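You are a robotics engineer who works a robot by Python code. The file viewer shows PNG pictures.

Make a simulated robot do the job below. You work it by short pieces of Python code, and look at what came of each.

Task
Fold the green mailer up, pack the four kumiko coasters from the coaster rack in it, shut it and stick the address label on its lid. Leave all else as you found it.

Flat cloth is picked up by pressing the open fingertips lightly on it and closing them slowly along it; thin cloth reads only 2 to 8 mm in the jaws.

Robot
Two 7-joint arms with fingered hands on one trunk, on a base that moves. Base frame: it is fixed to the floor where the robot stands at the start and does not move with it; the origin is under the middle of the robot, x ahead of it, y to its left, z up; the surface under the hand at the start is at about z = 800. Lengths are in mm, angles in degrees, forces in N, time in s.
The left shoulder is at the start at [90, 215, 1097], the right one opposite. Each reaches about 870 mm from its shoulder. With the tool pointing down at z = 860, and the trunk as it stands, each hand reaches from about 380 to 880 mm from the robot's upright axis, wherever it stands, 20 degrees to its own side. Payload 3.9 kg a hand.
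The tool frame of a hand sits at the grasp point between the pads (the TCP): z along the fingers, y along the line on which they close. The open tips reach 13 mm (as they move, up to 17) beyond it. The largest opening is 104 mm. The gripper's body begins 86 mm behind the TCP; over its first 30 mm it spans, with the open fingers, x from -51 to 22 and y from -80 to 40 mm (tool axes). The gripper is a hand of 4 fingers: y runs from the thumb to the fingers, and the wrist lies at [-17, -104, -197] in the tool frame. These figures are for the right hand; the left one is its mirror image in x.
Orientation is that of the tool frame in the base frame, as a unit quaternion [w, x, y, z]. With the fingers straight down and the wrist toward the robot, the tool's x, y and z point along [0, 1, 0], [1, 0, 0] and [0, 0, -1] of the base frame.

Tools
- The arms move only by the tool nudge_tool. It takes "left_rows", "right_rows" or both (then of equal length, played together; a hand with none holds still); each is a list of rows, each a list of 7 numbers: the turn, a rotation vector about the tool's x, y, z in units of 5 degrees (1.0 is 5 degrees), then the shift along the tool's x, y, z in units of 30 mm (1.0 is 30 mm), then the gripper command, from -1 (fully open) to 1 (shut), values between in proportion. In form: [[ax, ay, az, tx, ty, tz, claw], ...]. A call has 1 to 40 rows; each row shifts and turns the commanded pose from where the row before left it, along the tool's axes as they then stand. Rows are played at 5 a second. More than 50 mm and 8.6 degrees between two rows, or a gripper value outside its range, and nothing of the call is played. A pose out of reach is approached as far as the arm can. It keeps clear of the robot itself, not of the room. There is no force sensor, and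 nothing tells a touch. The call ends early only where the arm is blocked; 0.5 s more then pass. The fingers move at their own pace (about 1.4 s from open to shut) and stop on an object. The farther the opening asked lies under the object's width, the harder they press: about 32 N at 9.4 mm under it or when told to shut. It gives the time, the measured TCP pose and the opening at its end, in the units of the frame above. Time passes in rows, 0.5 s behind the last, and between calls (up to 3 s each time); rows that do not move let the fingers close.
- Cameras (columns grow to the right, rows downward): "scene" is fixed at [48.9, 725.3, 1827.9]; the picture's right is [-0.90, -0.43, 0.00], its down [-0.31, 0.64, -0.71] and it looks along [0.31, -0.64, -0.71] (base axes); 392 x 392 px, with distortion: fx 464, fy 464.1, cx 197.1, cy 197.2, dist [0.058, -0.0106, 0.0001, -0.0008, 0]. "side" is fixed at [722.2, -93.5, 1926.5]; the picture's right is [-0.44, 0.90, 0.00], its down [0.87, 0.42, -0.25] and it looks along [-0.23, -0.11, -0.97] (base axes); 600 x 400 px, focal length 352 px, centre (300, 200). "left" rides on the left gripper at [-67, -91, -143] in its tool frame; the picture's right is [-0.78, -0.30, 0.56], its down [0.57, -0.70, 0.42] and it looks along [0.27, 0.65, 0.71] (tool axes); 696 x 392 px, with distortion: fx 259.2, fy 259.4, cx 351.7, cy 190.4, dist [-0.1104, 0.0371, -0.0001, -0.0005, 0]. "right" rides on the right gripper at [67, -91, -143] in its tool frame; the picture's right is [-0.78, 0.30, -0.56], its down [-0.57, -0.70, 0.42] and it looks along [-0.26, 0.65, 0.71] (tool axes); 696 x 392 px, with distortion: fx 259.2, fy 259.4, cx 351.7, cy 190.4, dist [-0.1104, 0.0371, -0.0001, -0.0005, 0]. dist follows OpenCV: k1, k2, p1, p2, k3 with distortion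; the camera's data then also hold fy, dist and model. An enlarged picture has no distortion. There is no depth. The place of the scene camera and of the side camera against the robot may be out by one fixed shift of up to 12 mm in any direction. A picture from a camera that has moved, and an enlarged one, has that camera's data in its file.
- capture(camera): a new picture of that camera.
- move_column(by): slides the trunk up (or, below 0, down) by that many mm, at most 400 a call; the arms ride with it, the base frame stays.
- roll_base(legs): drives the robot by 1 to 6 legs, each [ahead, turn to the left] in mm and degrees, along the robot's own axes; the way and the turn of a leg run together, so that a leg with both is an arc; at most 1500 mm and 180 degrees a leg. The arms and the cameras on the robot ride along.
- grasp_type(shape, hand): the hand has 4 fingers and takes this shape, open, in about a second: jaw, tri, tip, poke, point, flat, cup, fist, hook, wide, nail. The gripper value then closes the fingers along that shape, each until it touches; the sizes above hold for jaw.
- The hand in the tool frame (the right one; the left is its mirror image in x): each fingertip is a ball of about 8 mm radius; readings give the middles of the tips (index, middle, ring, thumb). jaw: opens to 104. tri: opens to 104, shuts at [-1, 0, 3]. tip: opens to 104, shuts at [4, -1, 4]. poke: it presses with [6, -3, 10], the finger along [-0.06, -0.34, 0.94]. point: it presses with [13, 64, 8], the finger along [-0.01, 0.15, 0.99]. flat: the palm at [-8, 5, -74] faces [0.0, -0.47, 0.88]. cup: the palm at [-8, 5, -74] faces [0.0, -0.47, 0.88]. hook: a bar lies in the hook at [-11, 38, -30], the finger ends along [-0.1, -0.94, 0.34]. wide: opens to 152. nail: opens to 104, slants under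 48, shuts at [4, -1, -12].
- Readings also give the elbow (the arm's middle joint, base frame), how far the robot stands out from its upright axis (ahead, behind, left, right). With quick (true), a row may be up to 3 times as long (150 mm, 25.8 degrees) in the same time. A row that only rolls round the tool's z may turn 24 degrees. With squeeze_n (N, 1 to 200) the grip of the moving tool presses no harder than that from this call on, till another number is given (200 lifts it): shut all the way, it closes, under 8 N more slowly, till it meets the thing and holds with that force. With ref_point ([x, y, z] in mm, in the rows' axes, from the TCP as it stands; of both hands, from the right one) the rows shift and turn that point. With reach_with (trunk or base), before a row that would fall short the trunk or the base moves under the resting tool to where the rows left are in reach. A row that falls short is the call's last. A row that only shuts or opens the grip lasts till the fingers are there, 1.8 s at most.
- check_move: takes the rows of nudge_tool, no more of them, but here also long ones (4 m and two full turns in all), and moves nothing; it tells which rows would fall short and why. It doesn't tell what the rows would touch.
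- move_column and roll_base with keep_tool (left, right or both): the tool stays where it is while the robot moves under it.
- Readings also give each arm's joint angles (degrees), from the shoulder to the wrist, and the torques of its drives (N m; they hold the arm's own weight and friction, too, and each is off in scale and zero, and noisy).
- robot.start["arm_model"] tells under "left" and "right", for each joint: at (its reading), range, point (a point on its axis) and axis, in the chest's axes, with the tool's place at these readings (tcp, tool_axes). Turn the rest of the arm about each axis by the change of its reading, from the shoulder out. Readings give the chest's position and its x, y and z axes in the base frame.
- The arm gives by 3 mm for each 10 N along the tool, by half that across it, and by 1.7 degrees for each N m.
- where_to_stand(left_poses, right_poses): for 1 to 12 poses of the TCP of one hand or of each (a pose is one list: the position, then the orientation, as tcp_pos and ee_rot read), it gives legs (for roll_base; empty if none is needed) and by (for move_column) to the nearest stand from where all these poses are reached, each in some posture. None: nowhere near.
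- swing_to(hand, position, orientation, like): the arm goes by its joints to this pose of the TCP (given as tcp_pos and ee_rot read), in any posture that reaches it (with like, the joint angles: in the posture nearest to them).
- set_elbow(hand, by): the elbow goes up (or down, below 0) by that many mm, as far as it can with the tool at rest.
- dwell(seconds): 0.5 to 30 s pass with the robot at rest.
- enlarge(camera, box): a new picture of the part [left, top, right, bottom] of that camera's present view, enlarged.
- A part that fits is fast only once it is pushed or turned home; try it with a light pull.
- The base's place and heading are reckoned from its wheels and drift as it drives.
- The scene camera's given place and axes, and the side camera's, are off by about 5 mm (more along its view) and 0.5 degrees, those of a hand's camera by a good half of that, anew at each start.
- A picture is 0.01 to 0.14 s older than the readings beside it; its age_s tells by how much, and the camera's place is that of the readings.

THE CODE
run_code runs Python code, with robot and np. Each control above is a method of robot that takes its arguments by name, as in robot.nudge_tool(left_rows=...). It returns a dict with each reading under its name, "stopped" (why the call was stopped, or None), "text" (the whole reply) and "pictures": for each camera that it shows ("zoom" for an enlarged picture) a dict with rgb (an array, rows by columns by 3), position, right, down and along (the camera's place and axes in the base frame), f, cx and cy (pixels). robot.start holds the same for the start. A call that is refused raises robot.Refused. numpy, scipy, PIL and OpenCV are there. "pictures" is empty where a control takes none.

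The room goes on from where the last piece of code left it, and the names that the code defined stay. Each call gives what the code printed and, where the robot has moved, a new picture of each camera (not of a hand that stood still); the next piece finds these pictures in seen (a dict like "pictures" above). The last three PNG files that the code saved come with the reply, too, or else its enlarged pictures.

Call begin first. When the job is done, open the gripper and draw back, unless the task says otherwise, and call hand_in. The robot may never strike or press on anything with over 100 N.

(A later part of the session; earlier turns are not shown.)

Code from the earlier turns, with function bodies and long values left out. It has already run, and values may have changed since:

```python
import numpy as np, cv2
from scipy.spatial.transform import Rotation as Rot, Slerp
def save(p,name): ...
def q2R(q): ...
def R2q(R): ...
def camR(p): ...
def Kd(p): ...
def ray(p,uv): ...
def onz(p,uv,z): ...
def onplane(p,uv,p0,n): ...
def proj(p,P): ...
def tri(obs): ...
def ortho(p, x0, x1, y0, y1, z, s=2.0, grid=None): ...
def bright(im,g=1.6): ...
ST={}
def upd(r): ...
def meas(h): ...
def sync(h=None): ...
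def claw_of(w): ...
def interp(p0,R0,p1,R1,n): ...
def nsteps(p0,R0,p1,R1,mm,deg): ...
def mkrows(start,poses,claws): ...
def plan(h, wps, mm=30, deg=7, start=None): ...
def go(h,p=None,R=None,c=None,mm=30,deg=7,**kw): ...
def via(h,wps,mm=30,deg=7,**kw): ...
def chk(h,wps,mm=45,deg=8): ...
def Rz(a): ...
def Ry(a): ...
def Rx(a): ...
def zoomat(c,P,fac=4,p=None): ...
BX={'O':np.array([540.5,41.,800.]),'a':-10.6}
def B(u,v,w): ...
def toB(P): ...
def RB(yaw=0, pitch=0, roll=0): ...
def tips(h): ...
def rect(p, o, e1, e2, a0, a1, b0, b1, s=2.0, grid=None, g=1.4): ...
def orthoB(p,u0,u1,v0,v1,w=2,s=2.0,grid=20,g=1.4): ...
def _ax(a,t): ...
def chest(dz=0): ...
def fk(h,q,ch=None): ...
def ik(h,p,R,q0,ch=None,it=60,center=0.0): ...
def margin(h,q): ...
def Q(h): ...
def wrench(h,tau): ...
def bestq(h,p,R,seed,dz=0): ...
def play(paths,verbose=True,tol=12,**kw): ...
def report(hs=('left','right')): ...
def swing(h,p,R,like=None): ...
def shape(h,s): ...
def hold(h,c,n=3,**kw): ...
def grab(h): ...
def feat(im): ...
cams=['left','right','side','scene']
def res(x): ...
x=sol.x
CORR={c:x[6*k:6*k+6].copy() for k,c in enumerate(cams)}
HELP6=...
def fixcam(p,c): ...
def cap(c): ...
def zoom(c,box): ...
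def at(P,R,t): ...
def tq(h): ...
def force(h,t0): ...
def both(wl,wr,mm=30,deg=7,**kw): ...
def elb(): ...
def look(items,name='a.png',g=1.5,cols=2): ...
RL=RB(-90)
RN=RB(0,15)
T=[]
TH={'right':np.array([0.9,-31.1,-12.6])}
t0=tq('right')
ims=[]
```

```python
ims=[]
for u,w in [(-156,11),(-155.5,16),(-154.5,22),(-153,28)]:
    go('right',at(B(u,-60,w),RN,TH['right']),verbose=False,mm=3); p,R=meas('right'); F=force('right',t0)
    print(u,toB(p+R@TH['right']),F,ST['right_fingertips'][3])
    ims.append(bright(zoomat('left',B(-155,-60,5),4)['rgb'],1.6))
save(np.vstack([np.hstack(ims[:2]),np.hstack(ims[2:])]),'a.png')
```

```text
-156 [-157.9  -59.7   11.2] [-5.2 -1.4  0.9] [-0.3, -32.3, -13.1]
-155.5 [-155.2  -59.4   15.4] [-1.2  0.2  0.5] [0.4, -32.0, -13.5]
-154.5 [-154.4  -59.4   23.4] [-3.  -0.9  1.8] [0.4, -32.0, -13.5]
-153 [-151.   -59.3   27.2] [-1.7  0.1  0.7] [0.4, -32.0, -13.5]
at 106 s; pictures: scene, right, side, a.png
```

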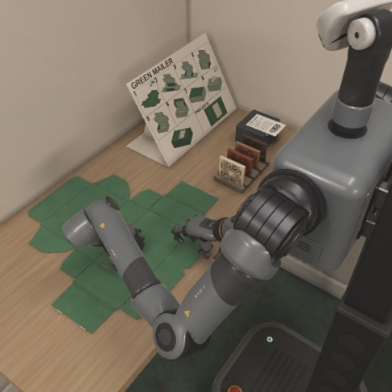

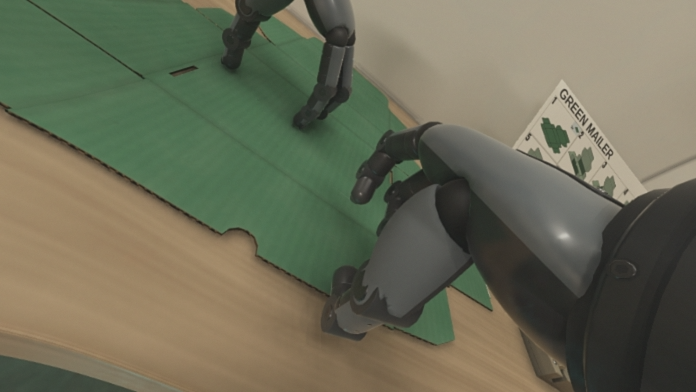

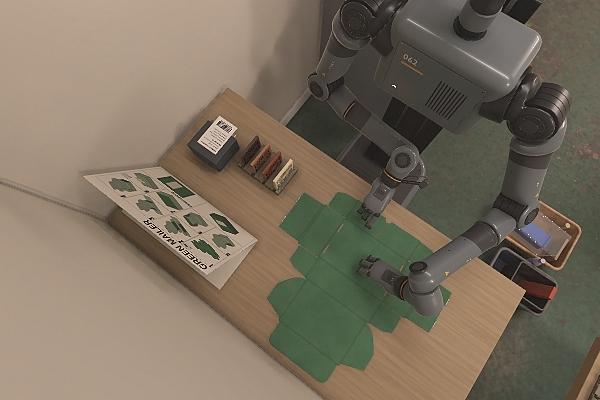

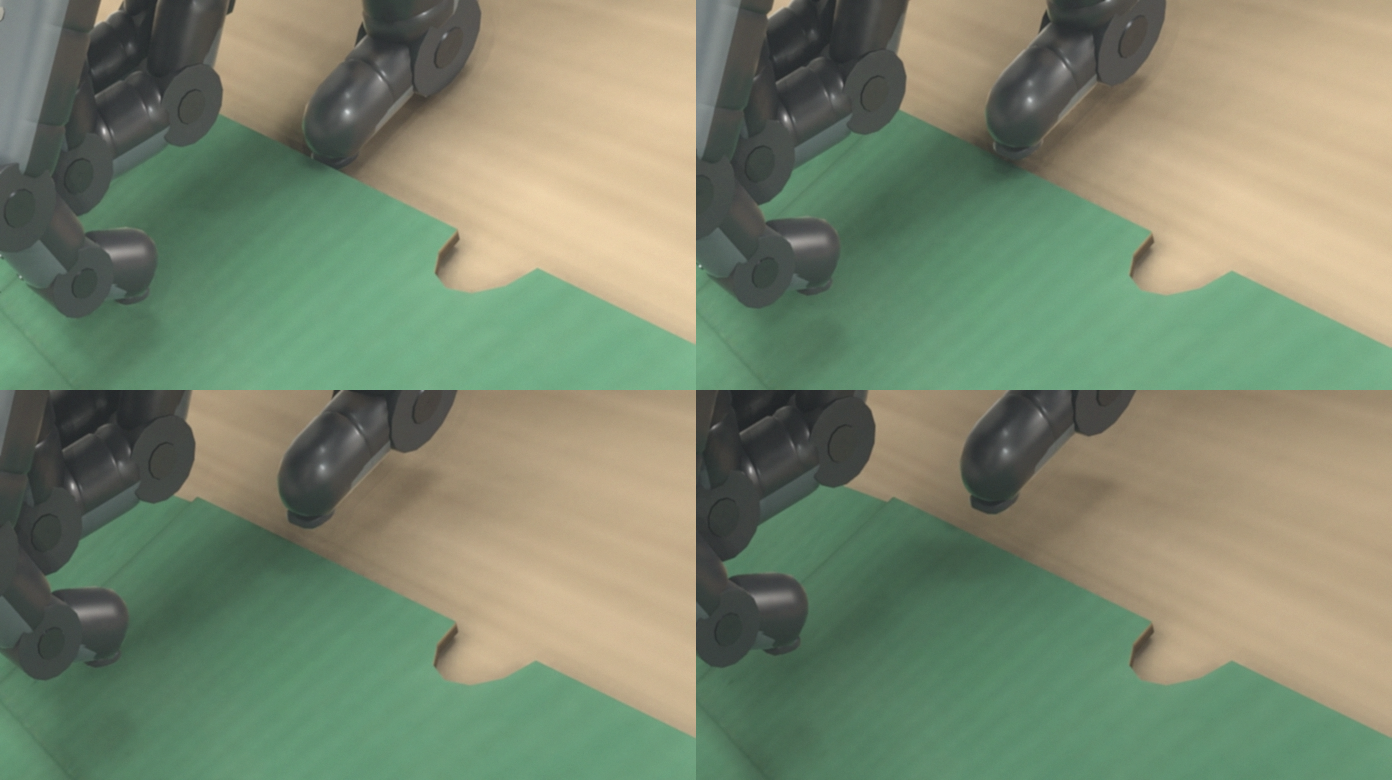

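```python
both([(B(10,60,50),),(B(10,200,170),RB(-50))],[(B(-140,-60,60),),(B(-60,-200,170),RB(35))]); elb()
HELP7=r'''
# panel model; hinge lines lie at height HW over the table
HW=1.5
DIM=dict(hu=76.8,hv=120.2,ev=117.7,fw=76.,bw=77.,ear=72.,ow=78.,rg=6.8,iw=74.,lid=149.,lv=109.3,tk=70.)
ANG=dict(F=0,K=0,FL=0,FR=0,KL=0,KR=0,OL=0,OR=0,GL=0,GR=0,IL=0,IR=0,D=0,DL=0,DR=0,T=0)
def _T(R=np.eye(3),t=(0,0,0)):
    M=np.eye(4);M[:3,:3]=R;M[:3,3]=t;return M
def hinge(t,yaw,a): # child's x runs away from the crease, z is the inner face's normal
    return _T(Rz(yaw)@Ry(-a),t)
def frames(A):
    d=DIM;f={'B':_T(t=(0,0,HW))}
    f['F']=f['B']@hinge((-d['hu'],0,0),180,A['F']);f['K']=f['B']@hinge((d['hu'],0,0),0,A['K'])
    f['D']=f['K']@hinge((d['bw'],0,0),0,A['D']);f['T']=f['D']@hinge((d['lid'],0,0),0,A['T'])
    for s,g in(('L',1),('R',-1)):
        f['F'+s]=f['F']@hinge((0,-g*d['ev'],0),-90*g,A['F'+s]);f['K'+s]=f['K']@hinge((0,g*d['ev'],0),90*g,A['K'+s])
        f['O'+s]=f['B']@hinge((0,g*d['hv'],0),90*g,A['O'+s]);f['G'+s]=f['O'+s]@hinge((d['ow'],0,0),0,A['G'+s]);f['I'+s]=f['G'+s]@hinge((d['rg'],0,0),0,A['I'+s])
        f['D'+s]=f['D']@hinge((0,g*d['lv'],0),90*g,A['D'+s])
    return f
def outlines():
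    d=DIM;o={}
    o['B']=[(-d['hu'],-d['hv']),(d['hu'],-d['hv']),(d['hu'],d['hv']),(-d['hu'],d['hv'])]
    o['F']=[(0,-d['ev']),(d['fw'],-d['ev']),(d['fw'],-11),(68,-8),(65,0),(68,8),(d['fw'],11),(d['fw'],d['ev']),(0,d['ev'])]
    o['K']=[(0,-d['ev']),(d['bw'],-d['ev']),(d['bw'],d['ev']),(0,d['ev'])]
    o['D']=[(0,-d['lv']),(d['lid'],-d['lv']),(d['lid'],d['lv']),(0,d['lv'])]
    o['T']=[(0,-104.5),(52,-104.5),(64,-99),(70,-87),(70,87),(64,99),(52,104.5),(0,104.5)]
    ear=[(0,3),(69,3),(72,6),(72,58),(48,71),(0,74)]
    fl=[(0,2),(16,7),(36,22),(55,45),(67.5,66),(67.5,118),(0,142)]
    for s,g in(('L',1),('R',-1)):
        o['F'+s]=[(a,g*b) for a,b in ear];o['K'+s]=[(a,-g*b) for a,b in ear];o['D'+s]=[(a,-g*b) for a,b in fl]
        o['O'+s]=[(0,-77.5),(d['ow'],-77.5),(d['ow'],77.5),(0,77.5)];o['G'+s]=[(0,-73.5),(d['rg'],-73.5),(d['rg'],73.5),(0,73.5)]
        o['I'+s]=[(0,-73.5),(d['iw'],-70.5),(d['iw'],-54),(77,-53),(77,-27),(d['iw'],-26),(d['iw'],26),(77,27),(77,53),(d['iw'],54),(d['iw'],70.5),(0,73.5)]
    return o
def pp(name,x,y,z=0,A=None):
    return (frames(A or ANG)[name]@np.array([x,y,z,1.]))[:3]
def polys(A=None):
    f=frames(A or ANG);return {k:np.array([(f[k]@np.array([a,b,0,1.]))[:3] for a,b in o]) for k,o in outlines().items()}
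def overlay(p,A=None,g=1.5,s=1,only=None):
    im=bright(p['rgb'],g)
    if s!=1: im=cv2.resize(im,None,fx=s,fy=s,interpolation=cv2.INTER_CUBIC)
    im=np.ascontiguousarray(im)
    for k,P in polys(A).items():
        if only and k not in only: continue
        Pd=np.vstack([np.linspace(P[i],P[(i+1)%len(P)],6) for i in range(len(P))])
        W=BX['O']+Pd@Rz(BX['a']).T;c=(W-p['position'])@camR(p)
        ok=(c[:,2]>20)&(np.hypot(c[:,0],c[:,1])<2.2*c[:,2]);uv=(proj(p,W)+.5)*s-.5
        for i in range(len(uv)-1):
            if ok[i] and ok[i+1]: cv2.line(im,tuple((uv[i]*8).astype(int).tolist()),tuple((uv[i+1]*8).astype(int).tolist()),(255,60,255),1,cv2.LINE_AA,3)
    return im
def sheet(ims,name='a.png',cols=2):
    H=max(i.shape[0] for i in ims);W=max(i.shape[1] for i in ims);o=[]
    for a in ims:
        im=np.zeros((H,W,3),np.uint8);im[:a.shape[0],:a.shape[1]]=a;o.append(im)
    while len(o)%cols:o.append(o[0]*0)
    save(np.vstack([np.hstack(o[i:i+cols]) for i in range(0,len(o),cols)]),name)
def green(p):
    im=np.asarray(p['rgb']).astype(np.float32)+2
    return (im[...,1]-im[...,0])/(im[...,1]+im[...,0])
def edgefit(pics,free,A=None,names=None,rad=8,it=4,verbose=True):
    # fits pose (du,dv,da) and hinge angles to green/non-green borders
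    from scipy.optimize import least_squares
    from scipy.ndimage import map_coordinates
    A=dict(A or ANG);O0=BX['O'].copy();a0=BX['a'];x=np.zeros(len(free))
    S=[]
    for k,o in outlines().items():
        if names and k not in names: continue
        o=np.array(o,float);ar=np.sum(o[:,0]*np.roll(o[:,1],-1)-o[:,1]*np.roll(o[:,0],-1))
        for i in range(len(o)):
            a,b=o[i],o[(i+1)%len(o)];L=np.linalg.norm(b-a);n=np.array([b[1]-a[1],a[0]-b[0]])/L*np.sign(ar)
            for t in np.arange(4,L-3,6): S.append((k,a+(b-a)*t/L,(b-a)/L,n))
    def pts(x):
        v=dict(zip(free,x));A2={k:A[k]+v.get(k,0) for k in A};f=frames(A2)
        O=O0+Rz(a0)@np.array([v.get('u',0),v.get('v',0),0]);R=Rz(a0+v.get('a',0))
        M=np.array([f[s[0]] for s in S]);P=np.array([[*s[1],0,1] for s in S])
        return O+np.einsum('nij,nj->ni',M,P)[:,:3]@R.T,M,R,O,a0+v.get('a',0),A2
    G=[cv2.GaussianBlur(green(p),(0,0),0.8) for p in pics]
    for k in range(it):
        P,M,R,*_=pts(x);Tn=np.einsum('nij,nj->ni',M[:,:3,:2],np.array([s[2] for s in S]))@R.T;Nn=np.einsum('nij,nj->ni',M[:,:3,:2],np.array([s[3] for s in S]))@R.T
        ob=[];rr=max(2.5,rad/(1.7**k))
        for p,g in zip(pics,G):
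            c=(P-p['position'])@camR(p);uv=proj(p,P);t=proj(p,P+Tn)-uv;t/=np.linalg.norm(t,axis=1,keepdims=True)+1e-9
            n=np.c_[t[:,1],-t[:,0]];n*=np.sign(np.sum(n*(proj(p,P+Nn)-uv),1))[:,None];sc=p['f']/np.maximum(c[:,2],1)
            ts=np.linspace(-1,1,41);idx=[];tg=[]
            for i in np.where((c[:,2]>30)&(np.hypot(c[:,0],c[:,1])<1.7*c[:,2]))[0]:
                L=max(rr*sc[i],4);q=uv[i]+ts[:,None]*L*n[i]
                if q.min()<1 or q[:,0].max()>g.shape[1]-2 or q[:,1].max()>g.shape[0]-2: continue
                v=map_coordinates(g,[q[:,1],q[:,0]],order=1)
                if v[0]>0.06 and v[-1]<-0.05:
                    m=(v[0]+v[-1])/2;j=np.argmax(v<m)
                    s_=ts[j-1]+(ts[1]-ts[0])*(v[j-1]-m)/(v[j-1]-v[j]);idx.append(i);tg.append(uv[i]+s_*L*n[i])
            if idx: ob.append((p,np.array(idx),np.array(tg),n[idx],sc[idx]))
        def res(x):
            P=pts(x)[0];return np.concatenate([np.sum((proj(p,P[i])-t)*n,1)/s for p,i,t,n,s in ob]+[x*0.02])
        x=least_squares(res,x,loss='soft_l1',f_scale=0.7,diff_step=None).x
    r=res(x);_,_,_,O,a,A2=pts(x)
    if verbose: print('fit',dict(zip(free,x.round(1).tolist())),'n',[len(o[1]) for o in ob],'med',np.median(np.abs(r)).round(2))
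    return O,a,A2
def setfit(r):
    BX['O'],BX['a']=r[0],r[1];ANG.update(r[2])
'''
open('h7.py','w').write(HELP7); exec(HELP7)
BX0=dict(BX)
ps=[zoom('side',[250,180,470,390]),cap('left'),cap('right')]
for p in ps: edgefit([p],['u','v','a'],rad=14)
setfit(edgefit(ps,['u','v','a'],rad=14)); print(BX)
sheet([overlay(p) for p in ps])
```

```text
left B [  7.8 200.7 172.3] err [-2.2  0.7  2.3] rot [-0.1  0.1  0.3] w 73.9 q [1, 40, 12, 120, 68, -90, -31]
  right B [ -59.2 -200.   169.5] err [ 0.8 -0.  -0.5] rot [-0.   0.2 -0.1] w 45.7 q [17, 51, -44, 144, 29, -78, 37]
  elbows [-368.  283.  227.] [-306. -559.  263.]
fit {'u': 3.2, 'v': 0.6, 'a': 1.0} n [293] med 0.26
fit {'u': 3.6, 'v': 0.3, 'a': 1.2} n [217] med 0.35
fit {'u': 4.9, 'v': 0.6, 'a': 1.1} n [224] med 0.26
fit {'u': 3.7, 'v': 0.4, 'a': 1.1} n [294, 217, 221] med 0.5
{'O': array([545.6,  40.1, 800. ]), 'a': np.float64(-9.51788588608547)}
at 108 s; pictures: scene, right, left, side, a.png
```

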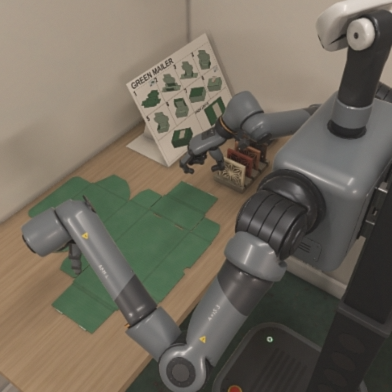

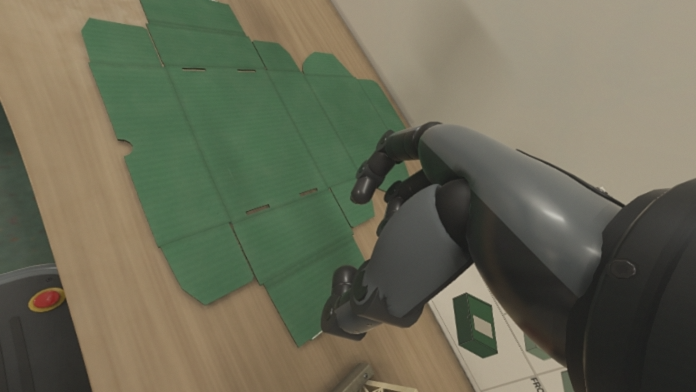

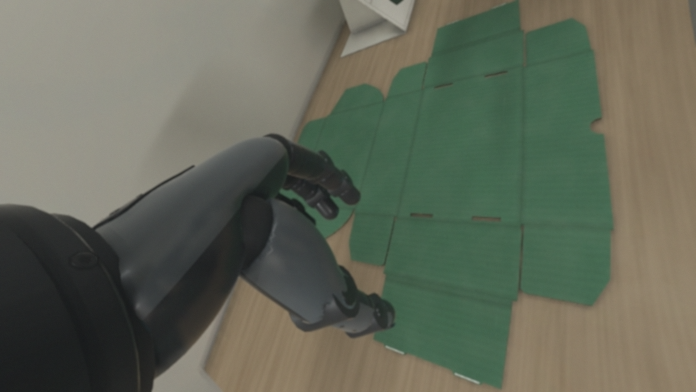

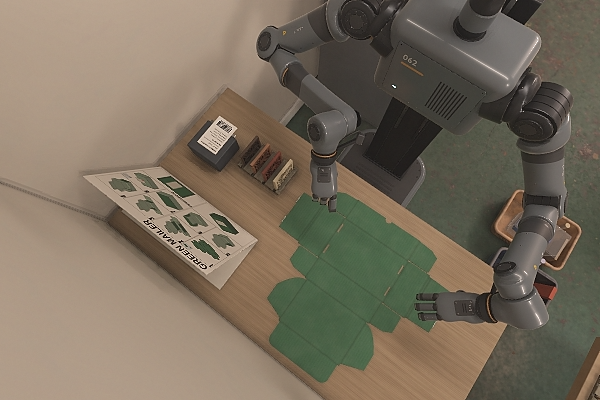

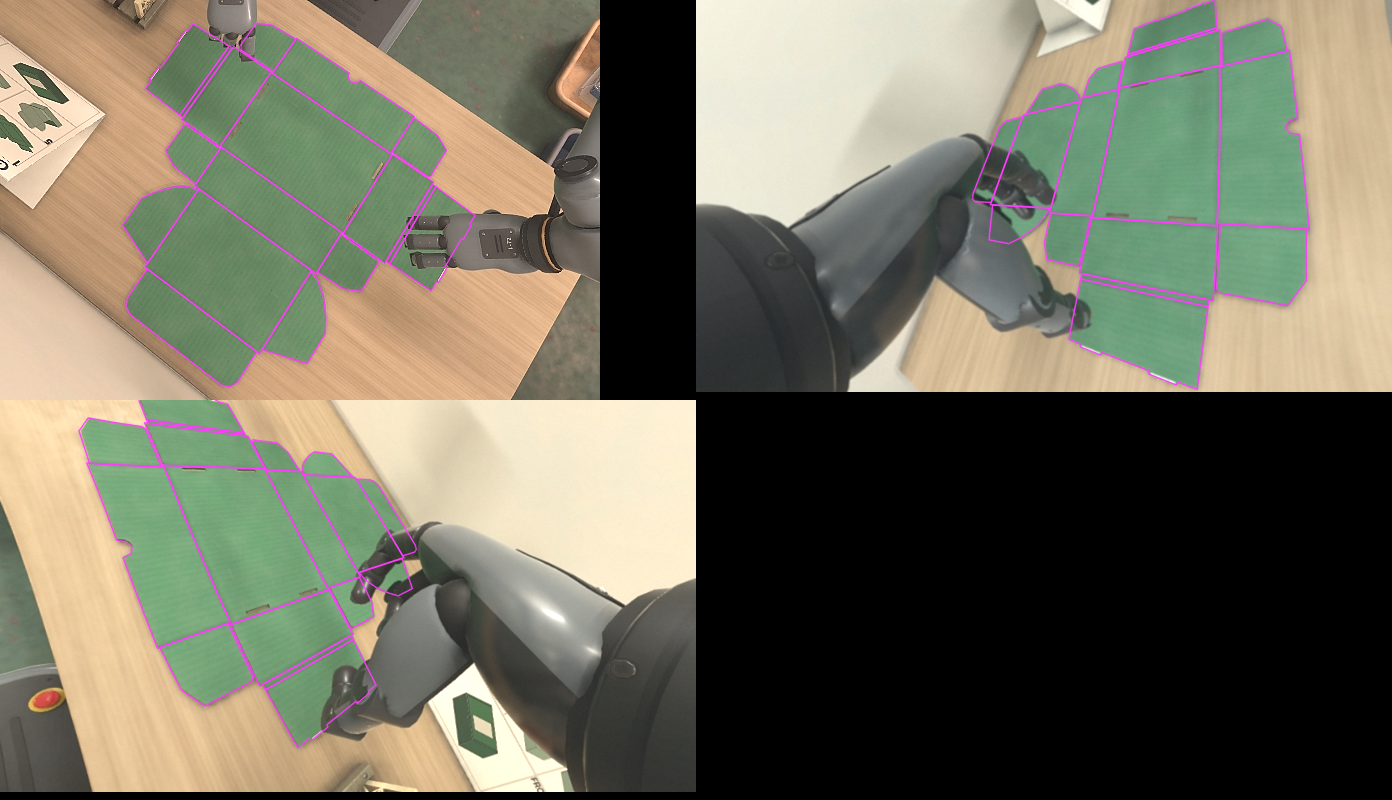

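```python
RL=RB(-90); RN=RB(0,5)
both([(B(25,5,120),RL),(B(25,5,25),RL)],[(B(-140,-100,120),RN),(at(B(-172,-30,20),RN,TH['right']),RN)],mm=25); elb()
go('left',B(25,5,18),verbose=False);tl=tq('left')
go('left',B(25,5,8),verbose=False,mm=4); print(toB(meas('left')[0]),force('left',tl),ST['left_fingertips'])
go('right',at(B(-172,-30,15),RN,TH['right']),verbose=False);t0=tq('right')
for w in [11,9,7]:
    go('right',at(B(-172,-30,w),RN,TH['right']),verbose=False); p,R=meas('right'); F=force('right',t0)
    print(w,toB(p+R@TH['right']),F,ST['right_fingertips'][3])
    if F[2]>3.5: break
ims=[]
for u in [-164,-160,-157,-154]:
    go('right',at(B(u,-30,w),RN,TH['right']),verbose=False,mm=4); p,R=meas('right'); F=force('right',t0)
    print(u,toB(p+R@TH['right']),F,ST['right_fingertips'][3],force('left',tl))
    ims.append(bright(zoomat('left',B(-155,-30,5),6)['rgb'],1.6))
    if F[0]<-12: break
sheet(ims)
```

```text
left B [26.5  5.3 23.4] err [ 1.5  0.3 -1.6] rot [ 0.1 -0.  -0.1] w 73.9 q [17, 29, -22, 99, 66, -83, -58]
  right B [-139.3  -28.1   10.5] err [0.6 2.8 0.3] rot [-0.1  0.2 -0.1] w 45.7 q [13, 13, -81, 105, -27, -90, 84]
  elbows [-292.  222.  204.] [-343. -379.  160.]
[25.6  4.  14.9] [-1.1  1.3 15.4] [[-10.0, 43.3, 4.4], [10.9, 43.7, 2.2], [33.0, 44.3, 1.0], [0.3, -45.9, 3.4]]
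11 [-172.6  -29.4   11.7] [ 0.7  1.2 -1. ] [0.4, -32.0, -13.5]
9 [-172.4  -28.6    9.7] [ 0.3  0.8 -0.6] [0.4, -32.0, -13.5]
7 [-171.   -30.2    7.8] [0.3 0.  1.9] [0.4, -32.0, -13.5]
-164 [-163.6  -31.2    8.9] [-0.6  0.3  1.2] [0.4, -32.0, -13.5] [-1.   4.  16.5]
-160 [-160.1  -29.3    7.9] [-2.2 -0.6  1.4] [1.5, -32.4, -13.2] [-1.   2.8 16.6]
-157 [-157.8  -29.5    8.8] [-6.1  0.8  1.9] [-0.2, -33.0, -11.5] [ 1.8  2.  13.9]
-154 [-155.8  -29.4    8.2] [-10.7   0.5   3.4] [0.3, -33.6, -12.8] [ 3.3 -0.1 13.4]
at 119 s; pictures: scene, right, left, side, a.png
```

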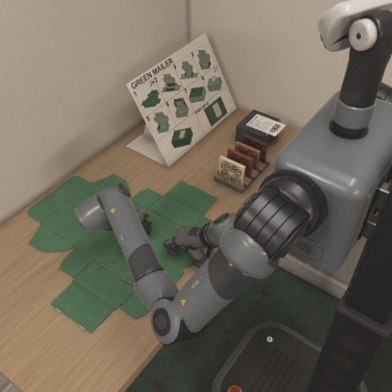

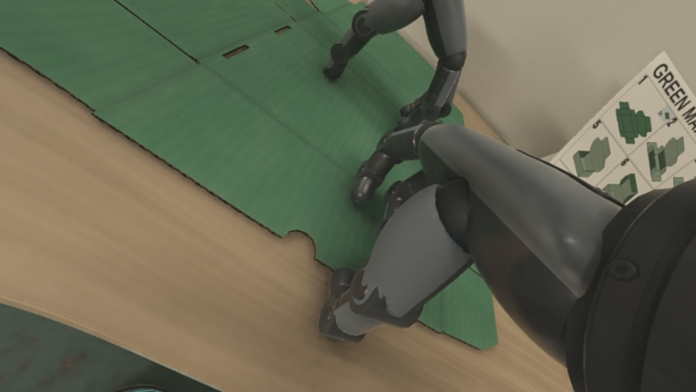

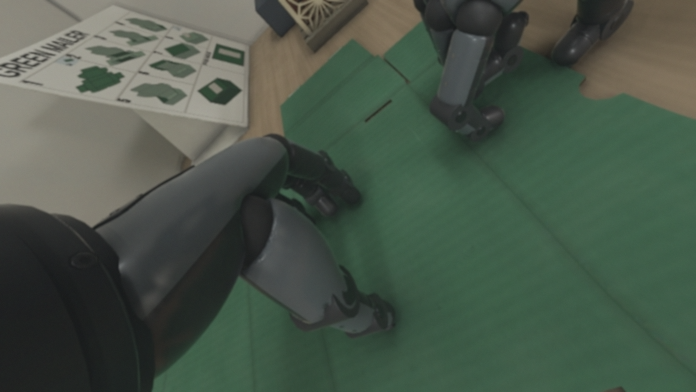

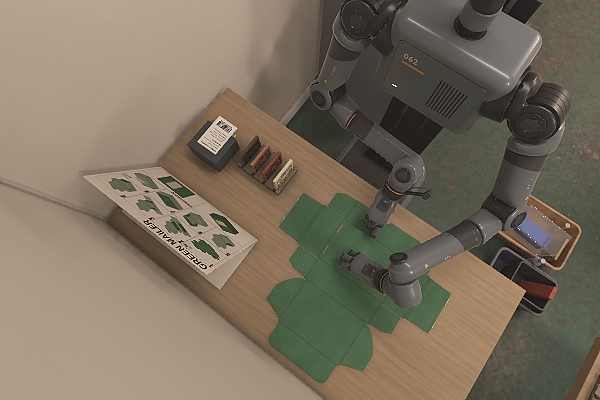

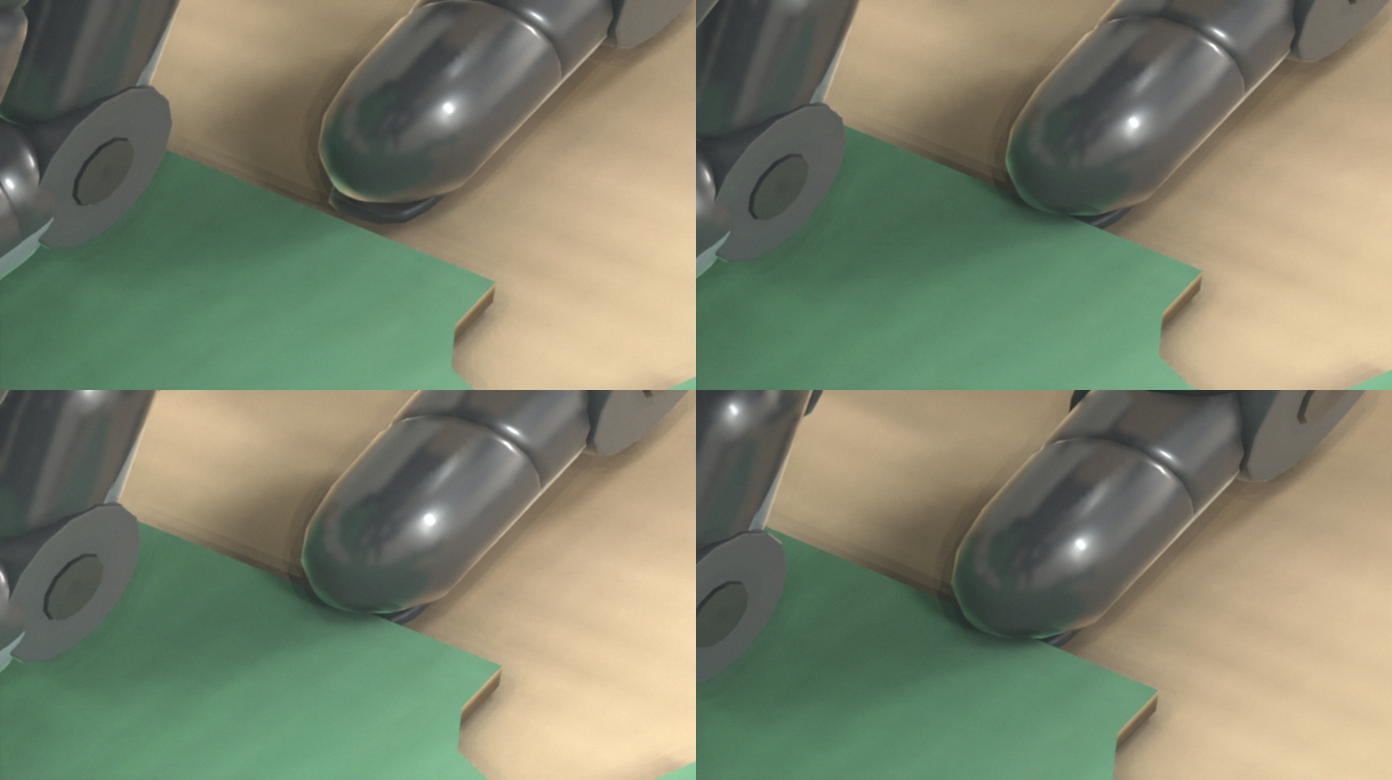

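```python
ims=[]
for th in [5,10,17,25]:
    u=-76.8-76*np.cos(np.radians(th))-2.5; w=8+76*np.sin(np.radians(th))
    go('right',at(B(u,-30,w),RN,TH['right']),verbose=False,mm=3); p,R=meas('right'); F=force('right',t0)
    print(th,u,w,toB(p+R@TH['right']),F,ST['right_fingertips'][3],force('left',tl))
    ims.append(bright(zoomat('left',B(-140,-30,5),3)['rgb'],1.6))
sheet(ims)
```

```text
5 -155.01079705497267 14.62383644882202 [-156.8  -30.5   15.6] [-8.1  0.2 -0.3] [-0.4, -31.7, -12.9] [ 3.9 -1.7 13.1]
10 -154.1453892289278 21.197261502686708 [-155.2  -31.1   20.8] [-4.2  1.8 -2. ] [1.0, -30.6, -12.2] [ 2.1 -2.8 14.2]
17 -151.97916145319067 30.220249558927996 [-153.7  -30.6   30.5] [-4.7 -0.7 -1.6] [-0.1, -30.4, -13.5] [ 1.  -0.9 14.6]
25 -148.1793918147854 40.118987892293156 [-149.1  -32.1   39.4] [-3.9  0.5 -2.8] [1.1, -31.8, -12.3] [ 0.9  0.1 15.6]
at 124 s; pictures: scene, right, left, side, a.png
```

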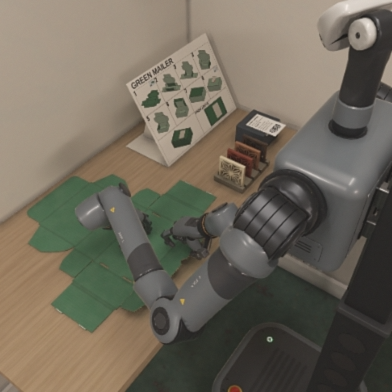

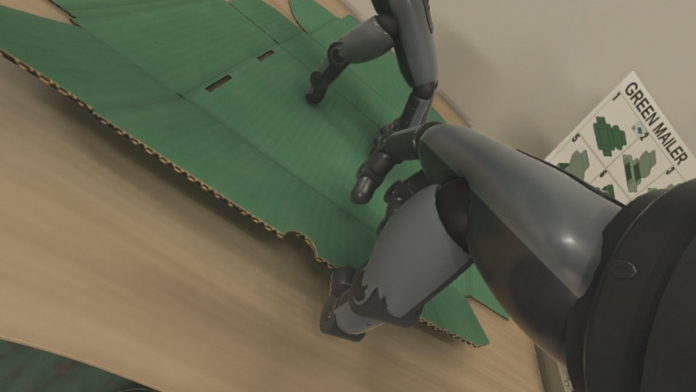

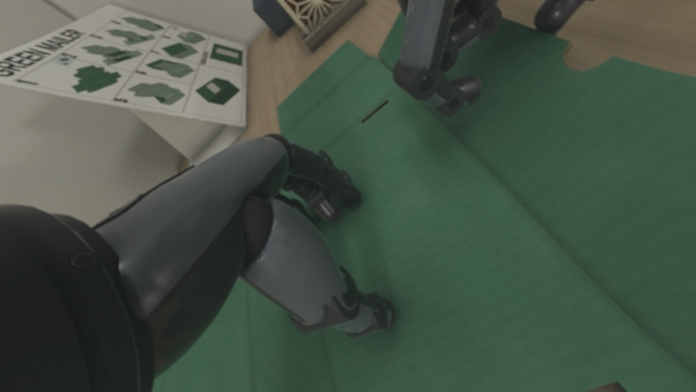

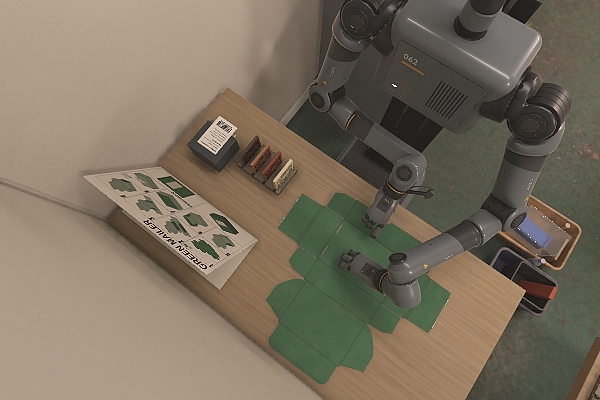

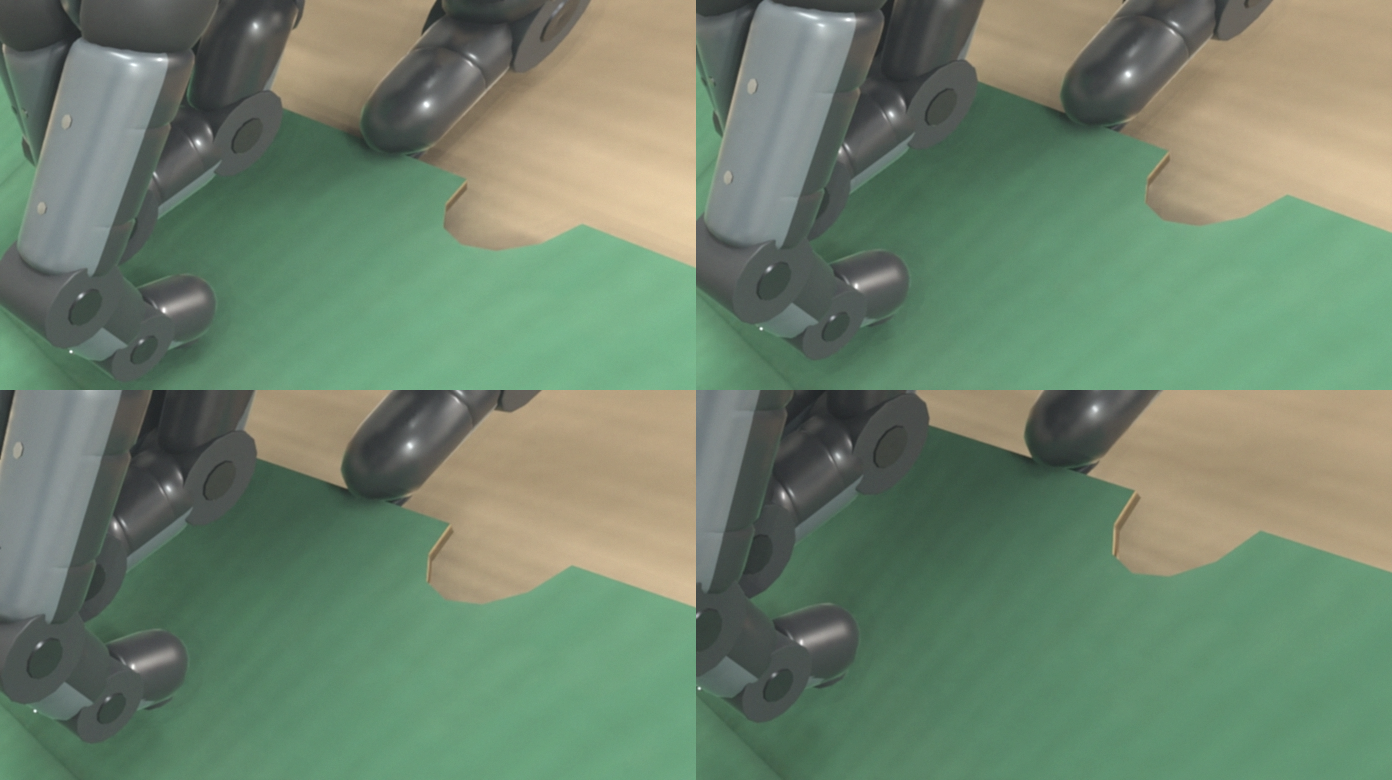

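```python
def nailpt(th,hu=-75.5,r=73):
    c,s=np.cos(np.radians(th)),np.sin(np.radians(th))
    return hu-r*c-1.5*s-7.5, 1.5+r*s-1.5*c+7
for th in [33,42,51,60]:
    u,w=nailpt(th)
    go('right',at(B(u,-30,w),RN,TH['right']),verbose=False,mm=4); p,R=meas('right'); F=force('right',t0)
    print(th,round(u),round(w),toB(p+R@TH['right']),F,force('left',tl))
pa=cap('left');pr=cap('right')
A=dict(ANG,F=60); r1=edgefit([pa,pr,zoom('side',[290,170,450,290])],['F','FL','FR'],A,rad=14)
via('right',[(at(B(-150,-30,62),RN,TH['right']),),(at(B(-172,-30,30),RN,TH['right']),)],mm=6)
pb=cap('left');pr2=cap('right');ps=zoom('side',[290,170,450,290])
sheet([overlay(pr,r1[2]),overlay(pa,r1[2]),bright(pr2['rgb']),bright(pb['rgb'])])
```

```text
33 -145 47 [-144.1  -31.5   47.8] [-2.9  0.  -3.7] [ 0.2  1.1 16.8]
42 -138 56 [-138.5  -30.8   57.5] [-4.2 -0.9 -2.2] [ 0.9  0.3 15.5]
51 -130 64 [-130.4  -30.6   64.6] [-6.  -2.1 -0.7] [ 1.4  0.8 14.6]
60 -121 71 [-122.1  -30.4   72.6] [-4.7 -0.8 -1.1] [ 1.7  1.7 14.1]
fit {'F': 4.3, 'FL': 2.0, 'FR': 3.3} n [20, 100, 79] med 0.69
  right B [-140.6  -32.5   21.6] err [-0.6 -1.6  1.4] rot [-0.1  0.1 -0.1] w 45.5 q [14, 13, -81, 107, -27, -91, 83]
at 131 s; pictures: scene, right, left, side, a.png
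```

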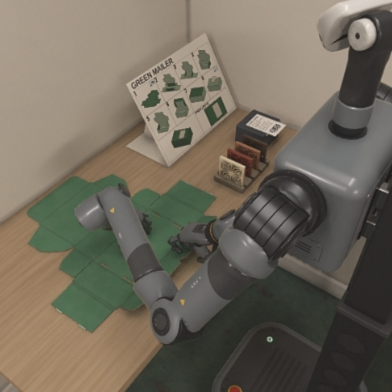

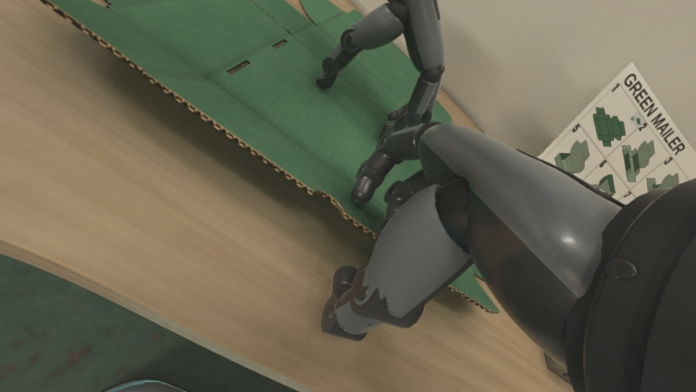

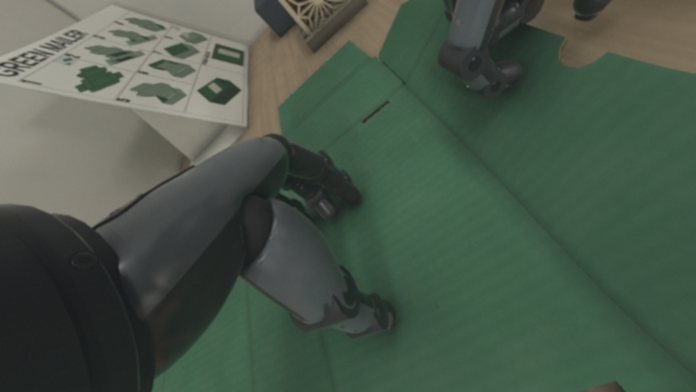

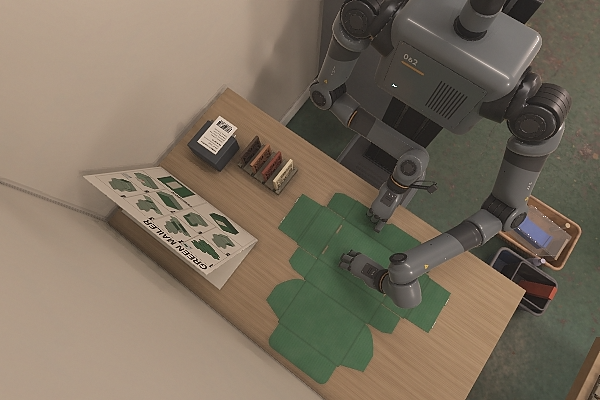

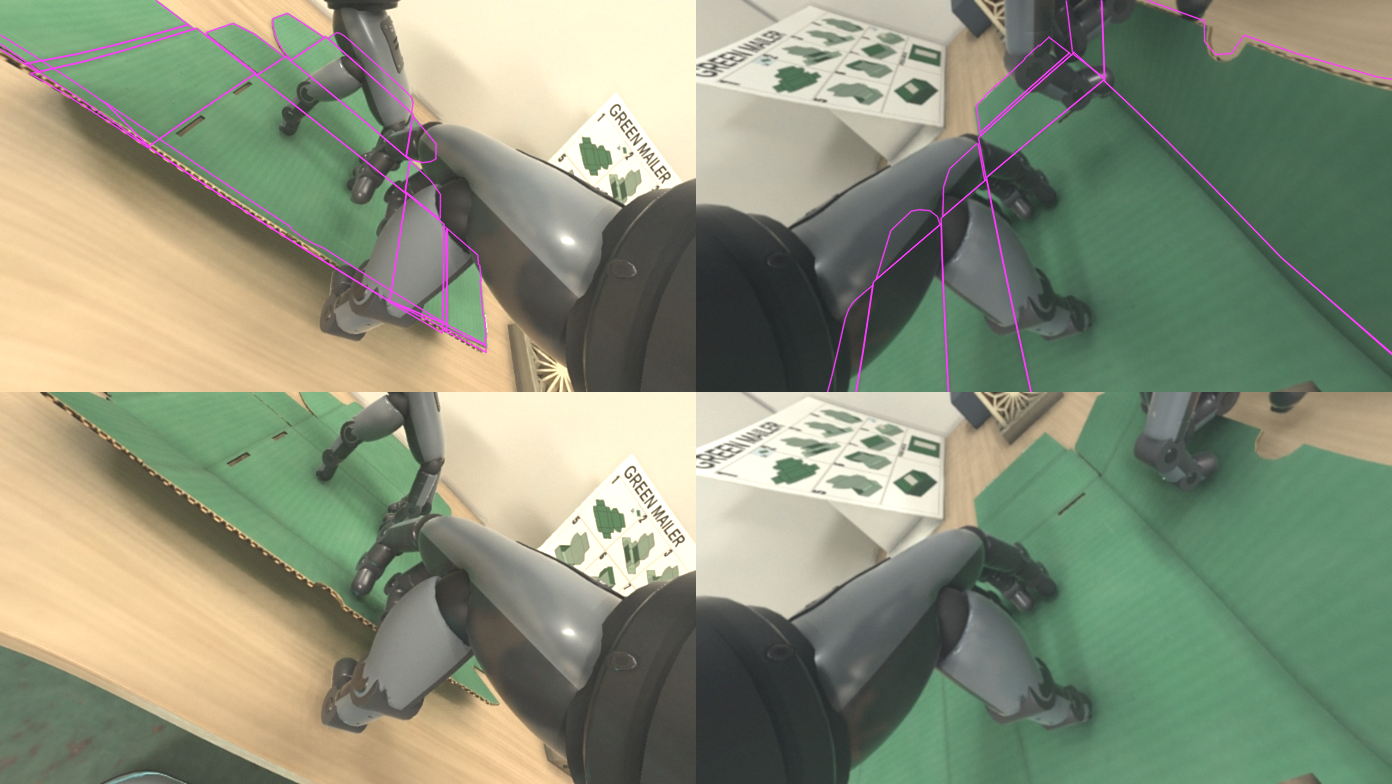

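```python
go('right',at(B(-165,-30,70),RN,TH['right']),mm=10)
ps=[cap('left'),cap('right'),zoom('side',[290,170,450,290])]
setfit(edgefit(ps,['u','v','a','F','FL','FR'],dict(ANG,F=33),rad=14)); print(ANG)
upd(robot.dwell(seconds=5))
ps=[cap('left'),cap('right'),zoom('side',[290,170,450,290])]
setfit(edgefit(ps,['F','FL','FR'],rad=8)); print(ANG)
sheet([overlay(p) for p in ps])
```

```text
right B [-132.8  -31.1   60.5] err [ 0.1 -0.2  0.3] rot [-0.2  0.1  0.1] w 45.5 q [15, 11, -79, 112, -26, -96, 78]
fit {'u': 4.1, 'v': -0.3, 'a': 0.3, 'F': -3.2, 'FL': -0.4, 'FR': -0.0} n [41, 147, 125] med 0.33
{'F': np.float64(29.80510032979376), 'K': 0, 'FL': np.float64(-0.3908282542590981), 'FR': np.float64(-0.040409607387746925), 'KL': 0, 'KR': 0, 'OL': 0, 'OR': 0, 'GL': 0, 'GR': 0, 'IL': 0, 'IR': 0, 'D': 0, 'DL': 0, 'DR': 0, 'T': 0}
fit {'F': -0.1, 'FL': 0.1, 'FR': -0.2} n [64, 147, 124] med 0.36
{'F': np.float64(29.71675106170499), 'K': 0, 'FL': np.float64(-0.34040424386448614), 'FR': np.float64(-0.2267167645829202), 'KL': 0, 'KR': 0, 'OL': 0, 'OR': 0, 'GL': 0, 'GR': 0, 'IL': 0, 'IR': 0, 'D': 0, 'DL': 0, 'DR': 0, 'T': 0}
at 138 s; pictures: scene, right, side, a.png
```

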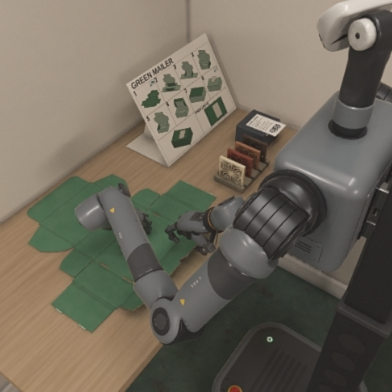

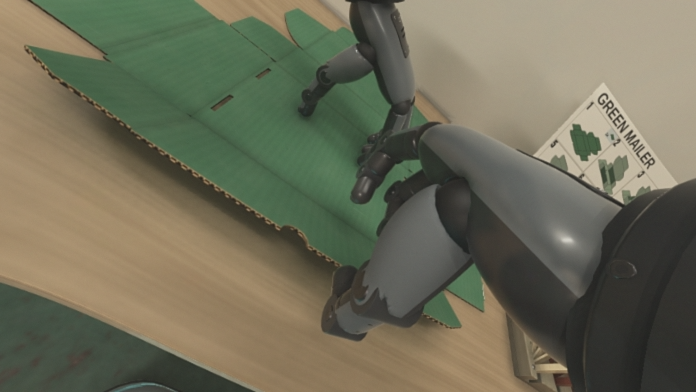

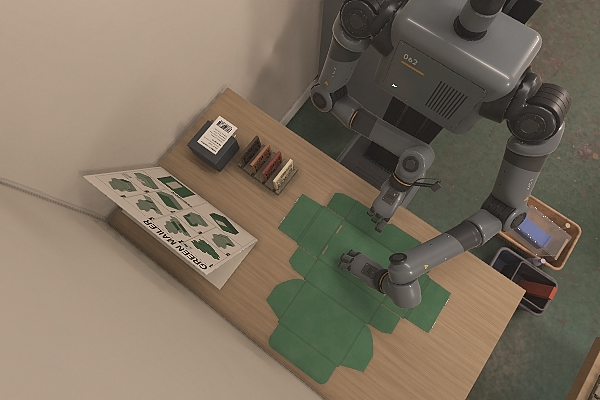

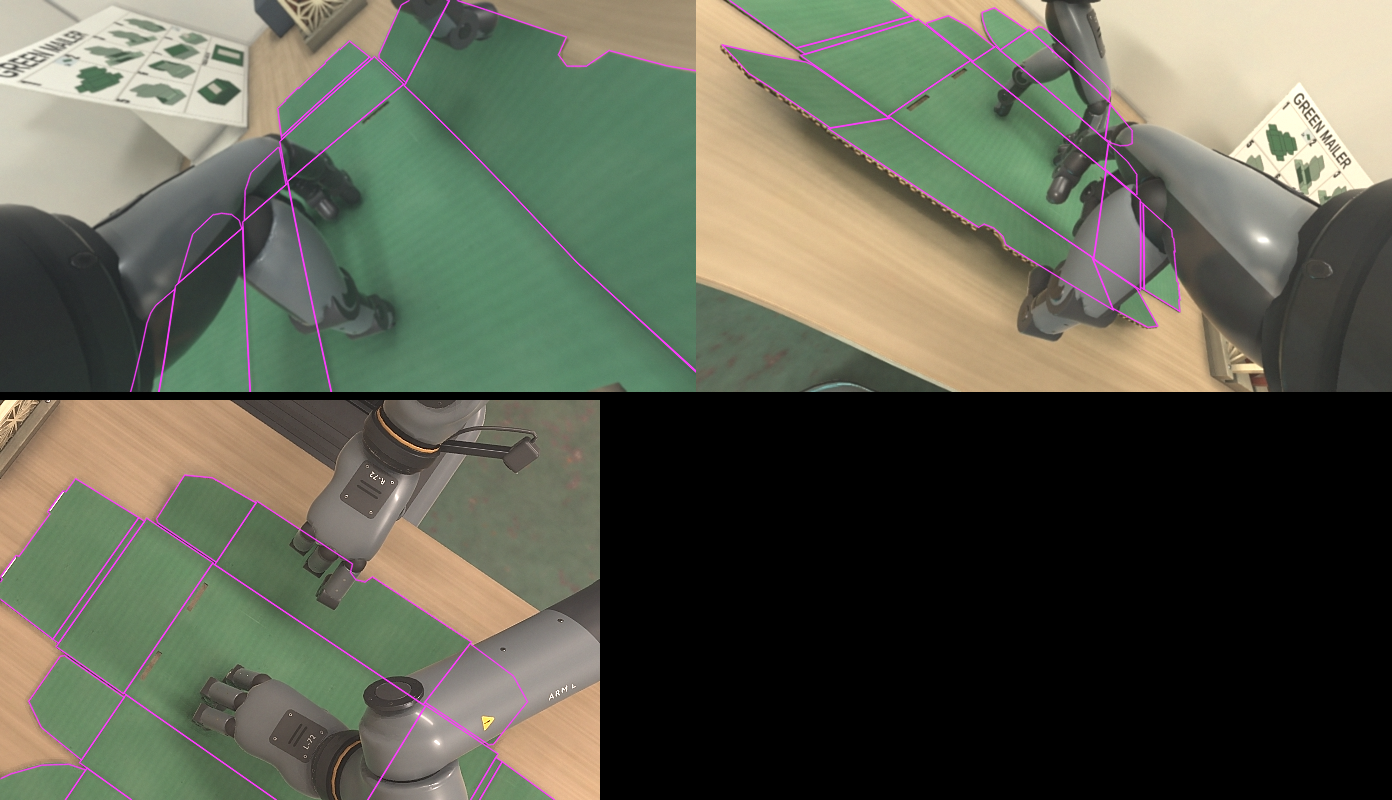

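```python
def ikpath(h,poses,q=None,show=True):
    q=Q(h) if q is None else np.array(q,float)
    for p,R in poses:
        q,e=ik(h,p,R,q,None,50,0.15); pts=fk(h,q)[2]
        if show: print('  ',toB(p).round(),'q',q.round(),'e',round(e,1),'m',round(margin(h,q)),'wr',toB(pts[5]).round(),'el',toB(pts[3]).round())
    return q
print(chk('left',[(B(25,20,50),RB(-90)),(B(122,20,50),),(B(122,20,10),)]))
RN=RB(0,12)
def tilt(be,phi=38,r=66):
    x=-153.6-r*np.cos(np.radians(phi))-9.5*np.sin(np.radians(phi)); y=r*np.sin(np.radians(phi))-9.5*np.cos(np.radians(phi))
    c,s=np.cos(np.radians(be)),np.sin(np.radians(be))
    return 76.8+x*c+y*s, 1.5-x*s+y*c
print([np.round(tilt(b)) for b in range(0,70,10)])
print(chk('right',[(at(B(-170,-50,50),RN,TH['right']),RN),(at(B(-170,-50,20),RN,TH['right']),RN),(at(B(-137,-50,20),RN,TH['right']),RN)]+[(at(B(tilt(b)[0],-50,tilt(b)[1]),RN,TH['right']),RN) for b in range(0,61,10)]))
IX={'right':np.array([10,30,-12.]),'left':np.array([-10,30,-12.])}
for h,g in (('right',1),('left',-1)):
    print(h)
    ikpath(h,[(at(B(u,-70*g,w),RB(yaw*g,pi),IX[h]),RB(yaw*g,pi)) for u,w,yaw,pi in [(345,120,25,10),(280,210,25,10),(180,270,25,10),(60,285,30,10),(-30,265,40,0),(-110,200,50,0)]])
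```

```text
every row is in reach
left fingertips at the last pose, as now bent (base frame): [[655.0, -2.0, 806.0], [677.0, -6.0, 806.0], [699.0, -9.0, 809.0], [680.0, 84.0, 807.0]]
[array([-135.,   35.]), array([-126.,   71.]), array([-111.,  105.]), array([-90., 136.]), array([-64., 163.]), array([-34., 185.]), array([ -0., 201.])]
every row is in reach
right fingertips at the last pose, as now bent (base frame): [[602.0, -11.0, 1013.0], [559.0, -25.0, 1040.0], [551.0, -43.0, 1047.0], [541.0, -11.0, 1002.0]]
right
   [324. -91. 103.] q [ 78.   5. -98.  28.  89. -22.  21.] e 51.1 m 26 wr [ 183. -175.  260.] el [-134. -282.  374.]
   [259. -91. 193.] q [ 82.  29. -88.  69.  55. -36.  52.] e 0.0 m 52 wr [ 142. -164.  368.] el [-121. -389.  430.]
   [159. -91. 253.] q [ 78.  44. -78. 101.  45. -53.  63.] e 0.0 m 43 wr [  42. -164.  428.] el [-143. -462.  440.]
   [ 41. -92. 268.] q [ 72.  54. -74. 126.  39. -62.  68.] e 0.0 m 18 wr [ -69. -176.  443.] el [-172. -511.  432.]
   [-47. -97. 253.] q [ 71.  57. -72. 137.  51. -66.  60.] e 0.0 m 7 wr [-116. -177.  450.] el [-181. -522.  437.]
   [-122.  -99.  188.] q [ 55.  56. -76. 144.  35. -65.  54.] e 17.7 m 0 wr [-169. -191.  381.] el [-211. -539.  372.]
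left
   [324.  91. 103.] q [ 55.  20. -15.  38.  48. -46. -23.] e 0.0 m 36 wr [207. 164. 278.] el [-141.  141.  319.]
   [259.  91. 193.] q [ 40.  30. -14.  79.  42. -64.  -4.] e 0.0 m 51 wr [142. 164. 368.] el [-193.  208.  274.]
   [159.  91. 253.] q [ 28.  45. -14. 110.  47. -72.  12.] e 0.0 m 34 wr [ 42. 164. 428.] el [-251.  282.  276.]
   [ 41.  92. 268.] q [  9.  60.  -4. 134.  57. -69.  18.] e 0.0 m 10 wr [-69. 175. 443.] el [-342.  347.  302.]
   [-47.  97. 253.] q [ -5.  76.   6. 144.  75. -66.  13.] e 2.8 m 0 wr [-115.  178.  449.] el [-391.  383.  371.]
   [-122.   99.  188.] q [-30.  66.  14. 144.  71. -62.  -6.] e 111.5 m 0 wr [-157.  235.  363.] el [-483.  368.  345.]
at 138 s; pictures: scene, side
```

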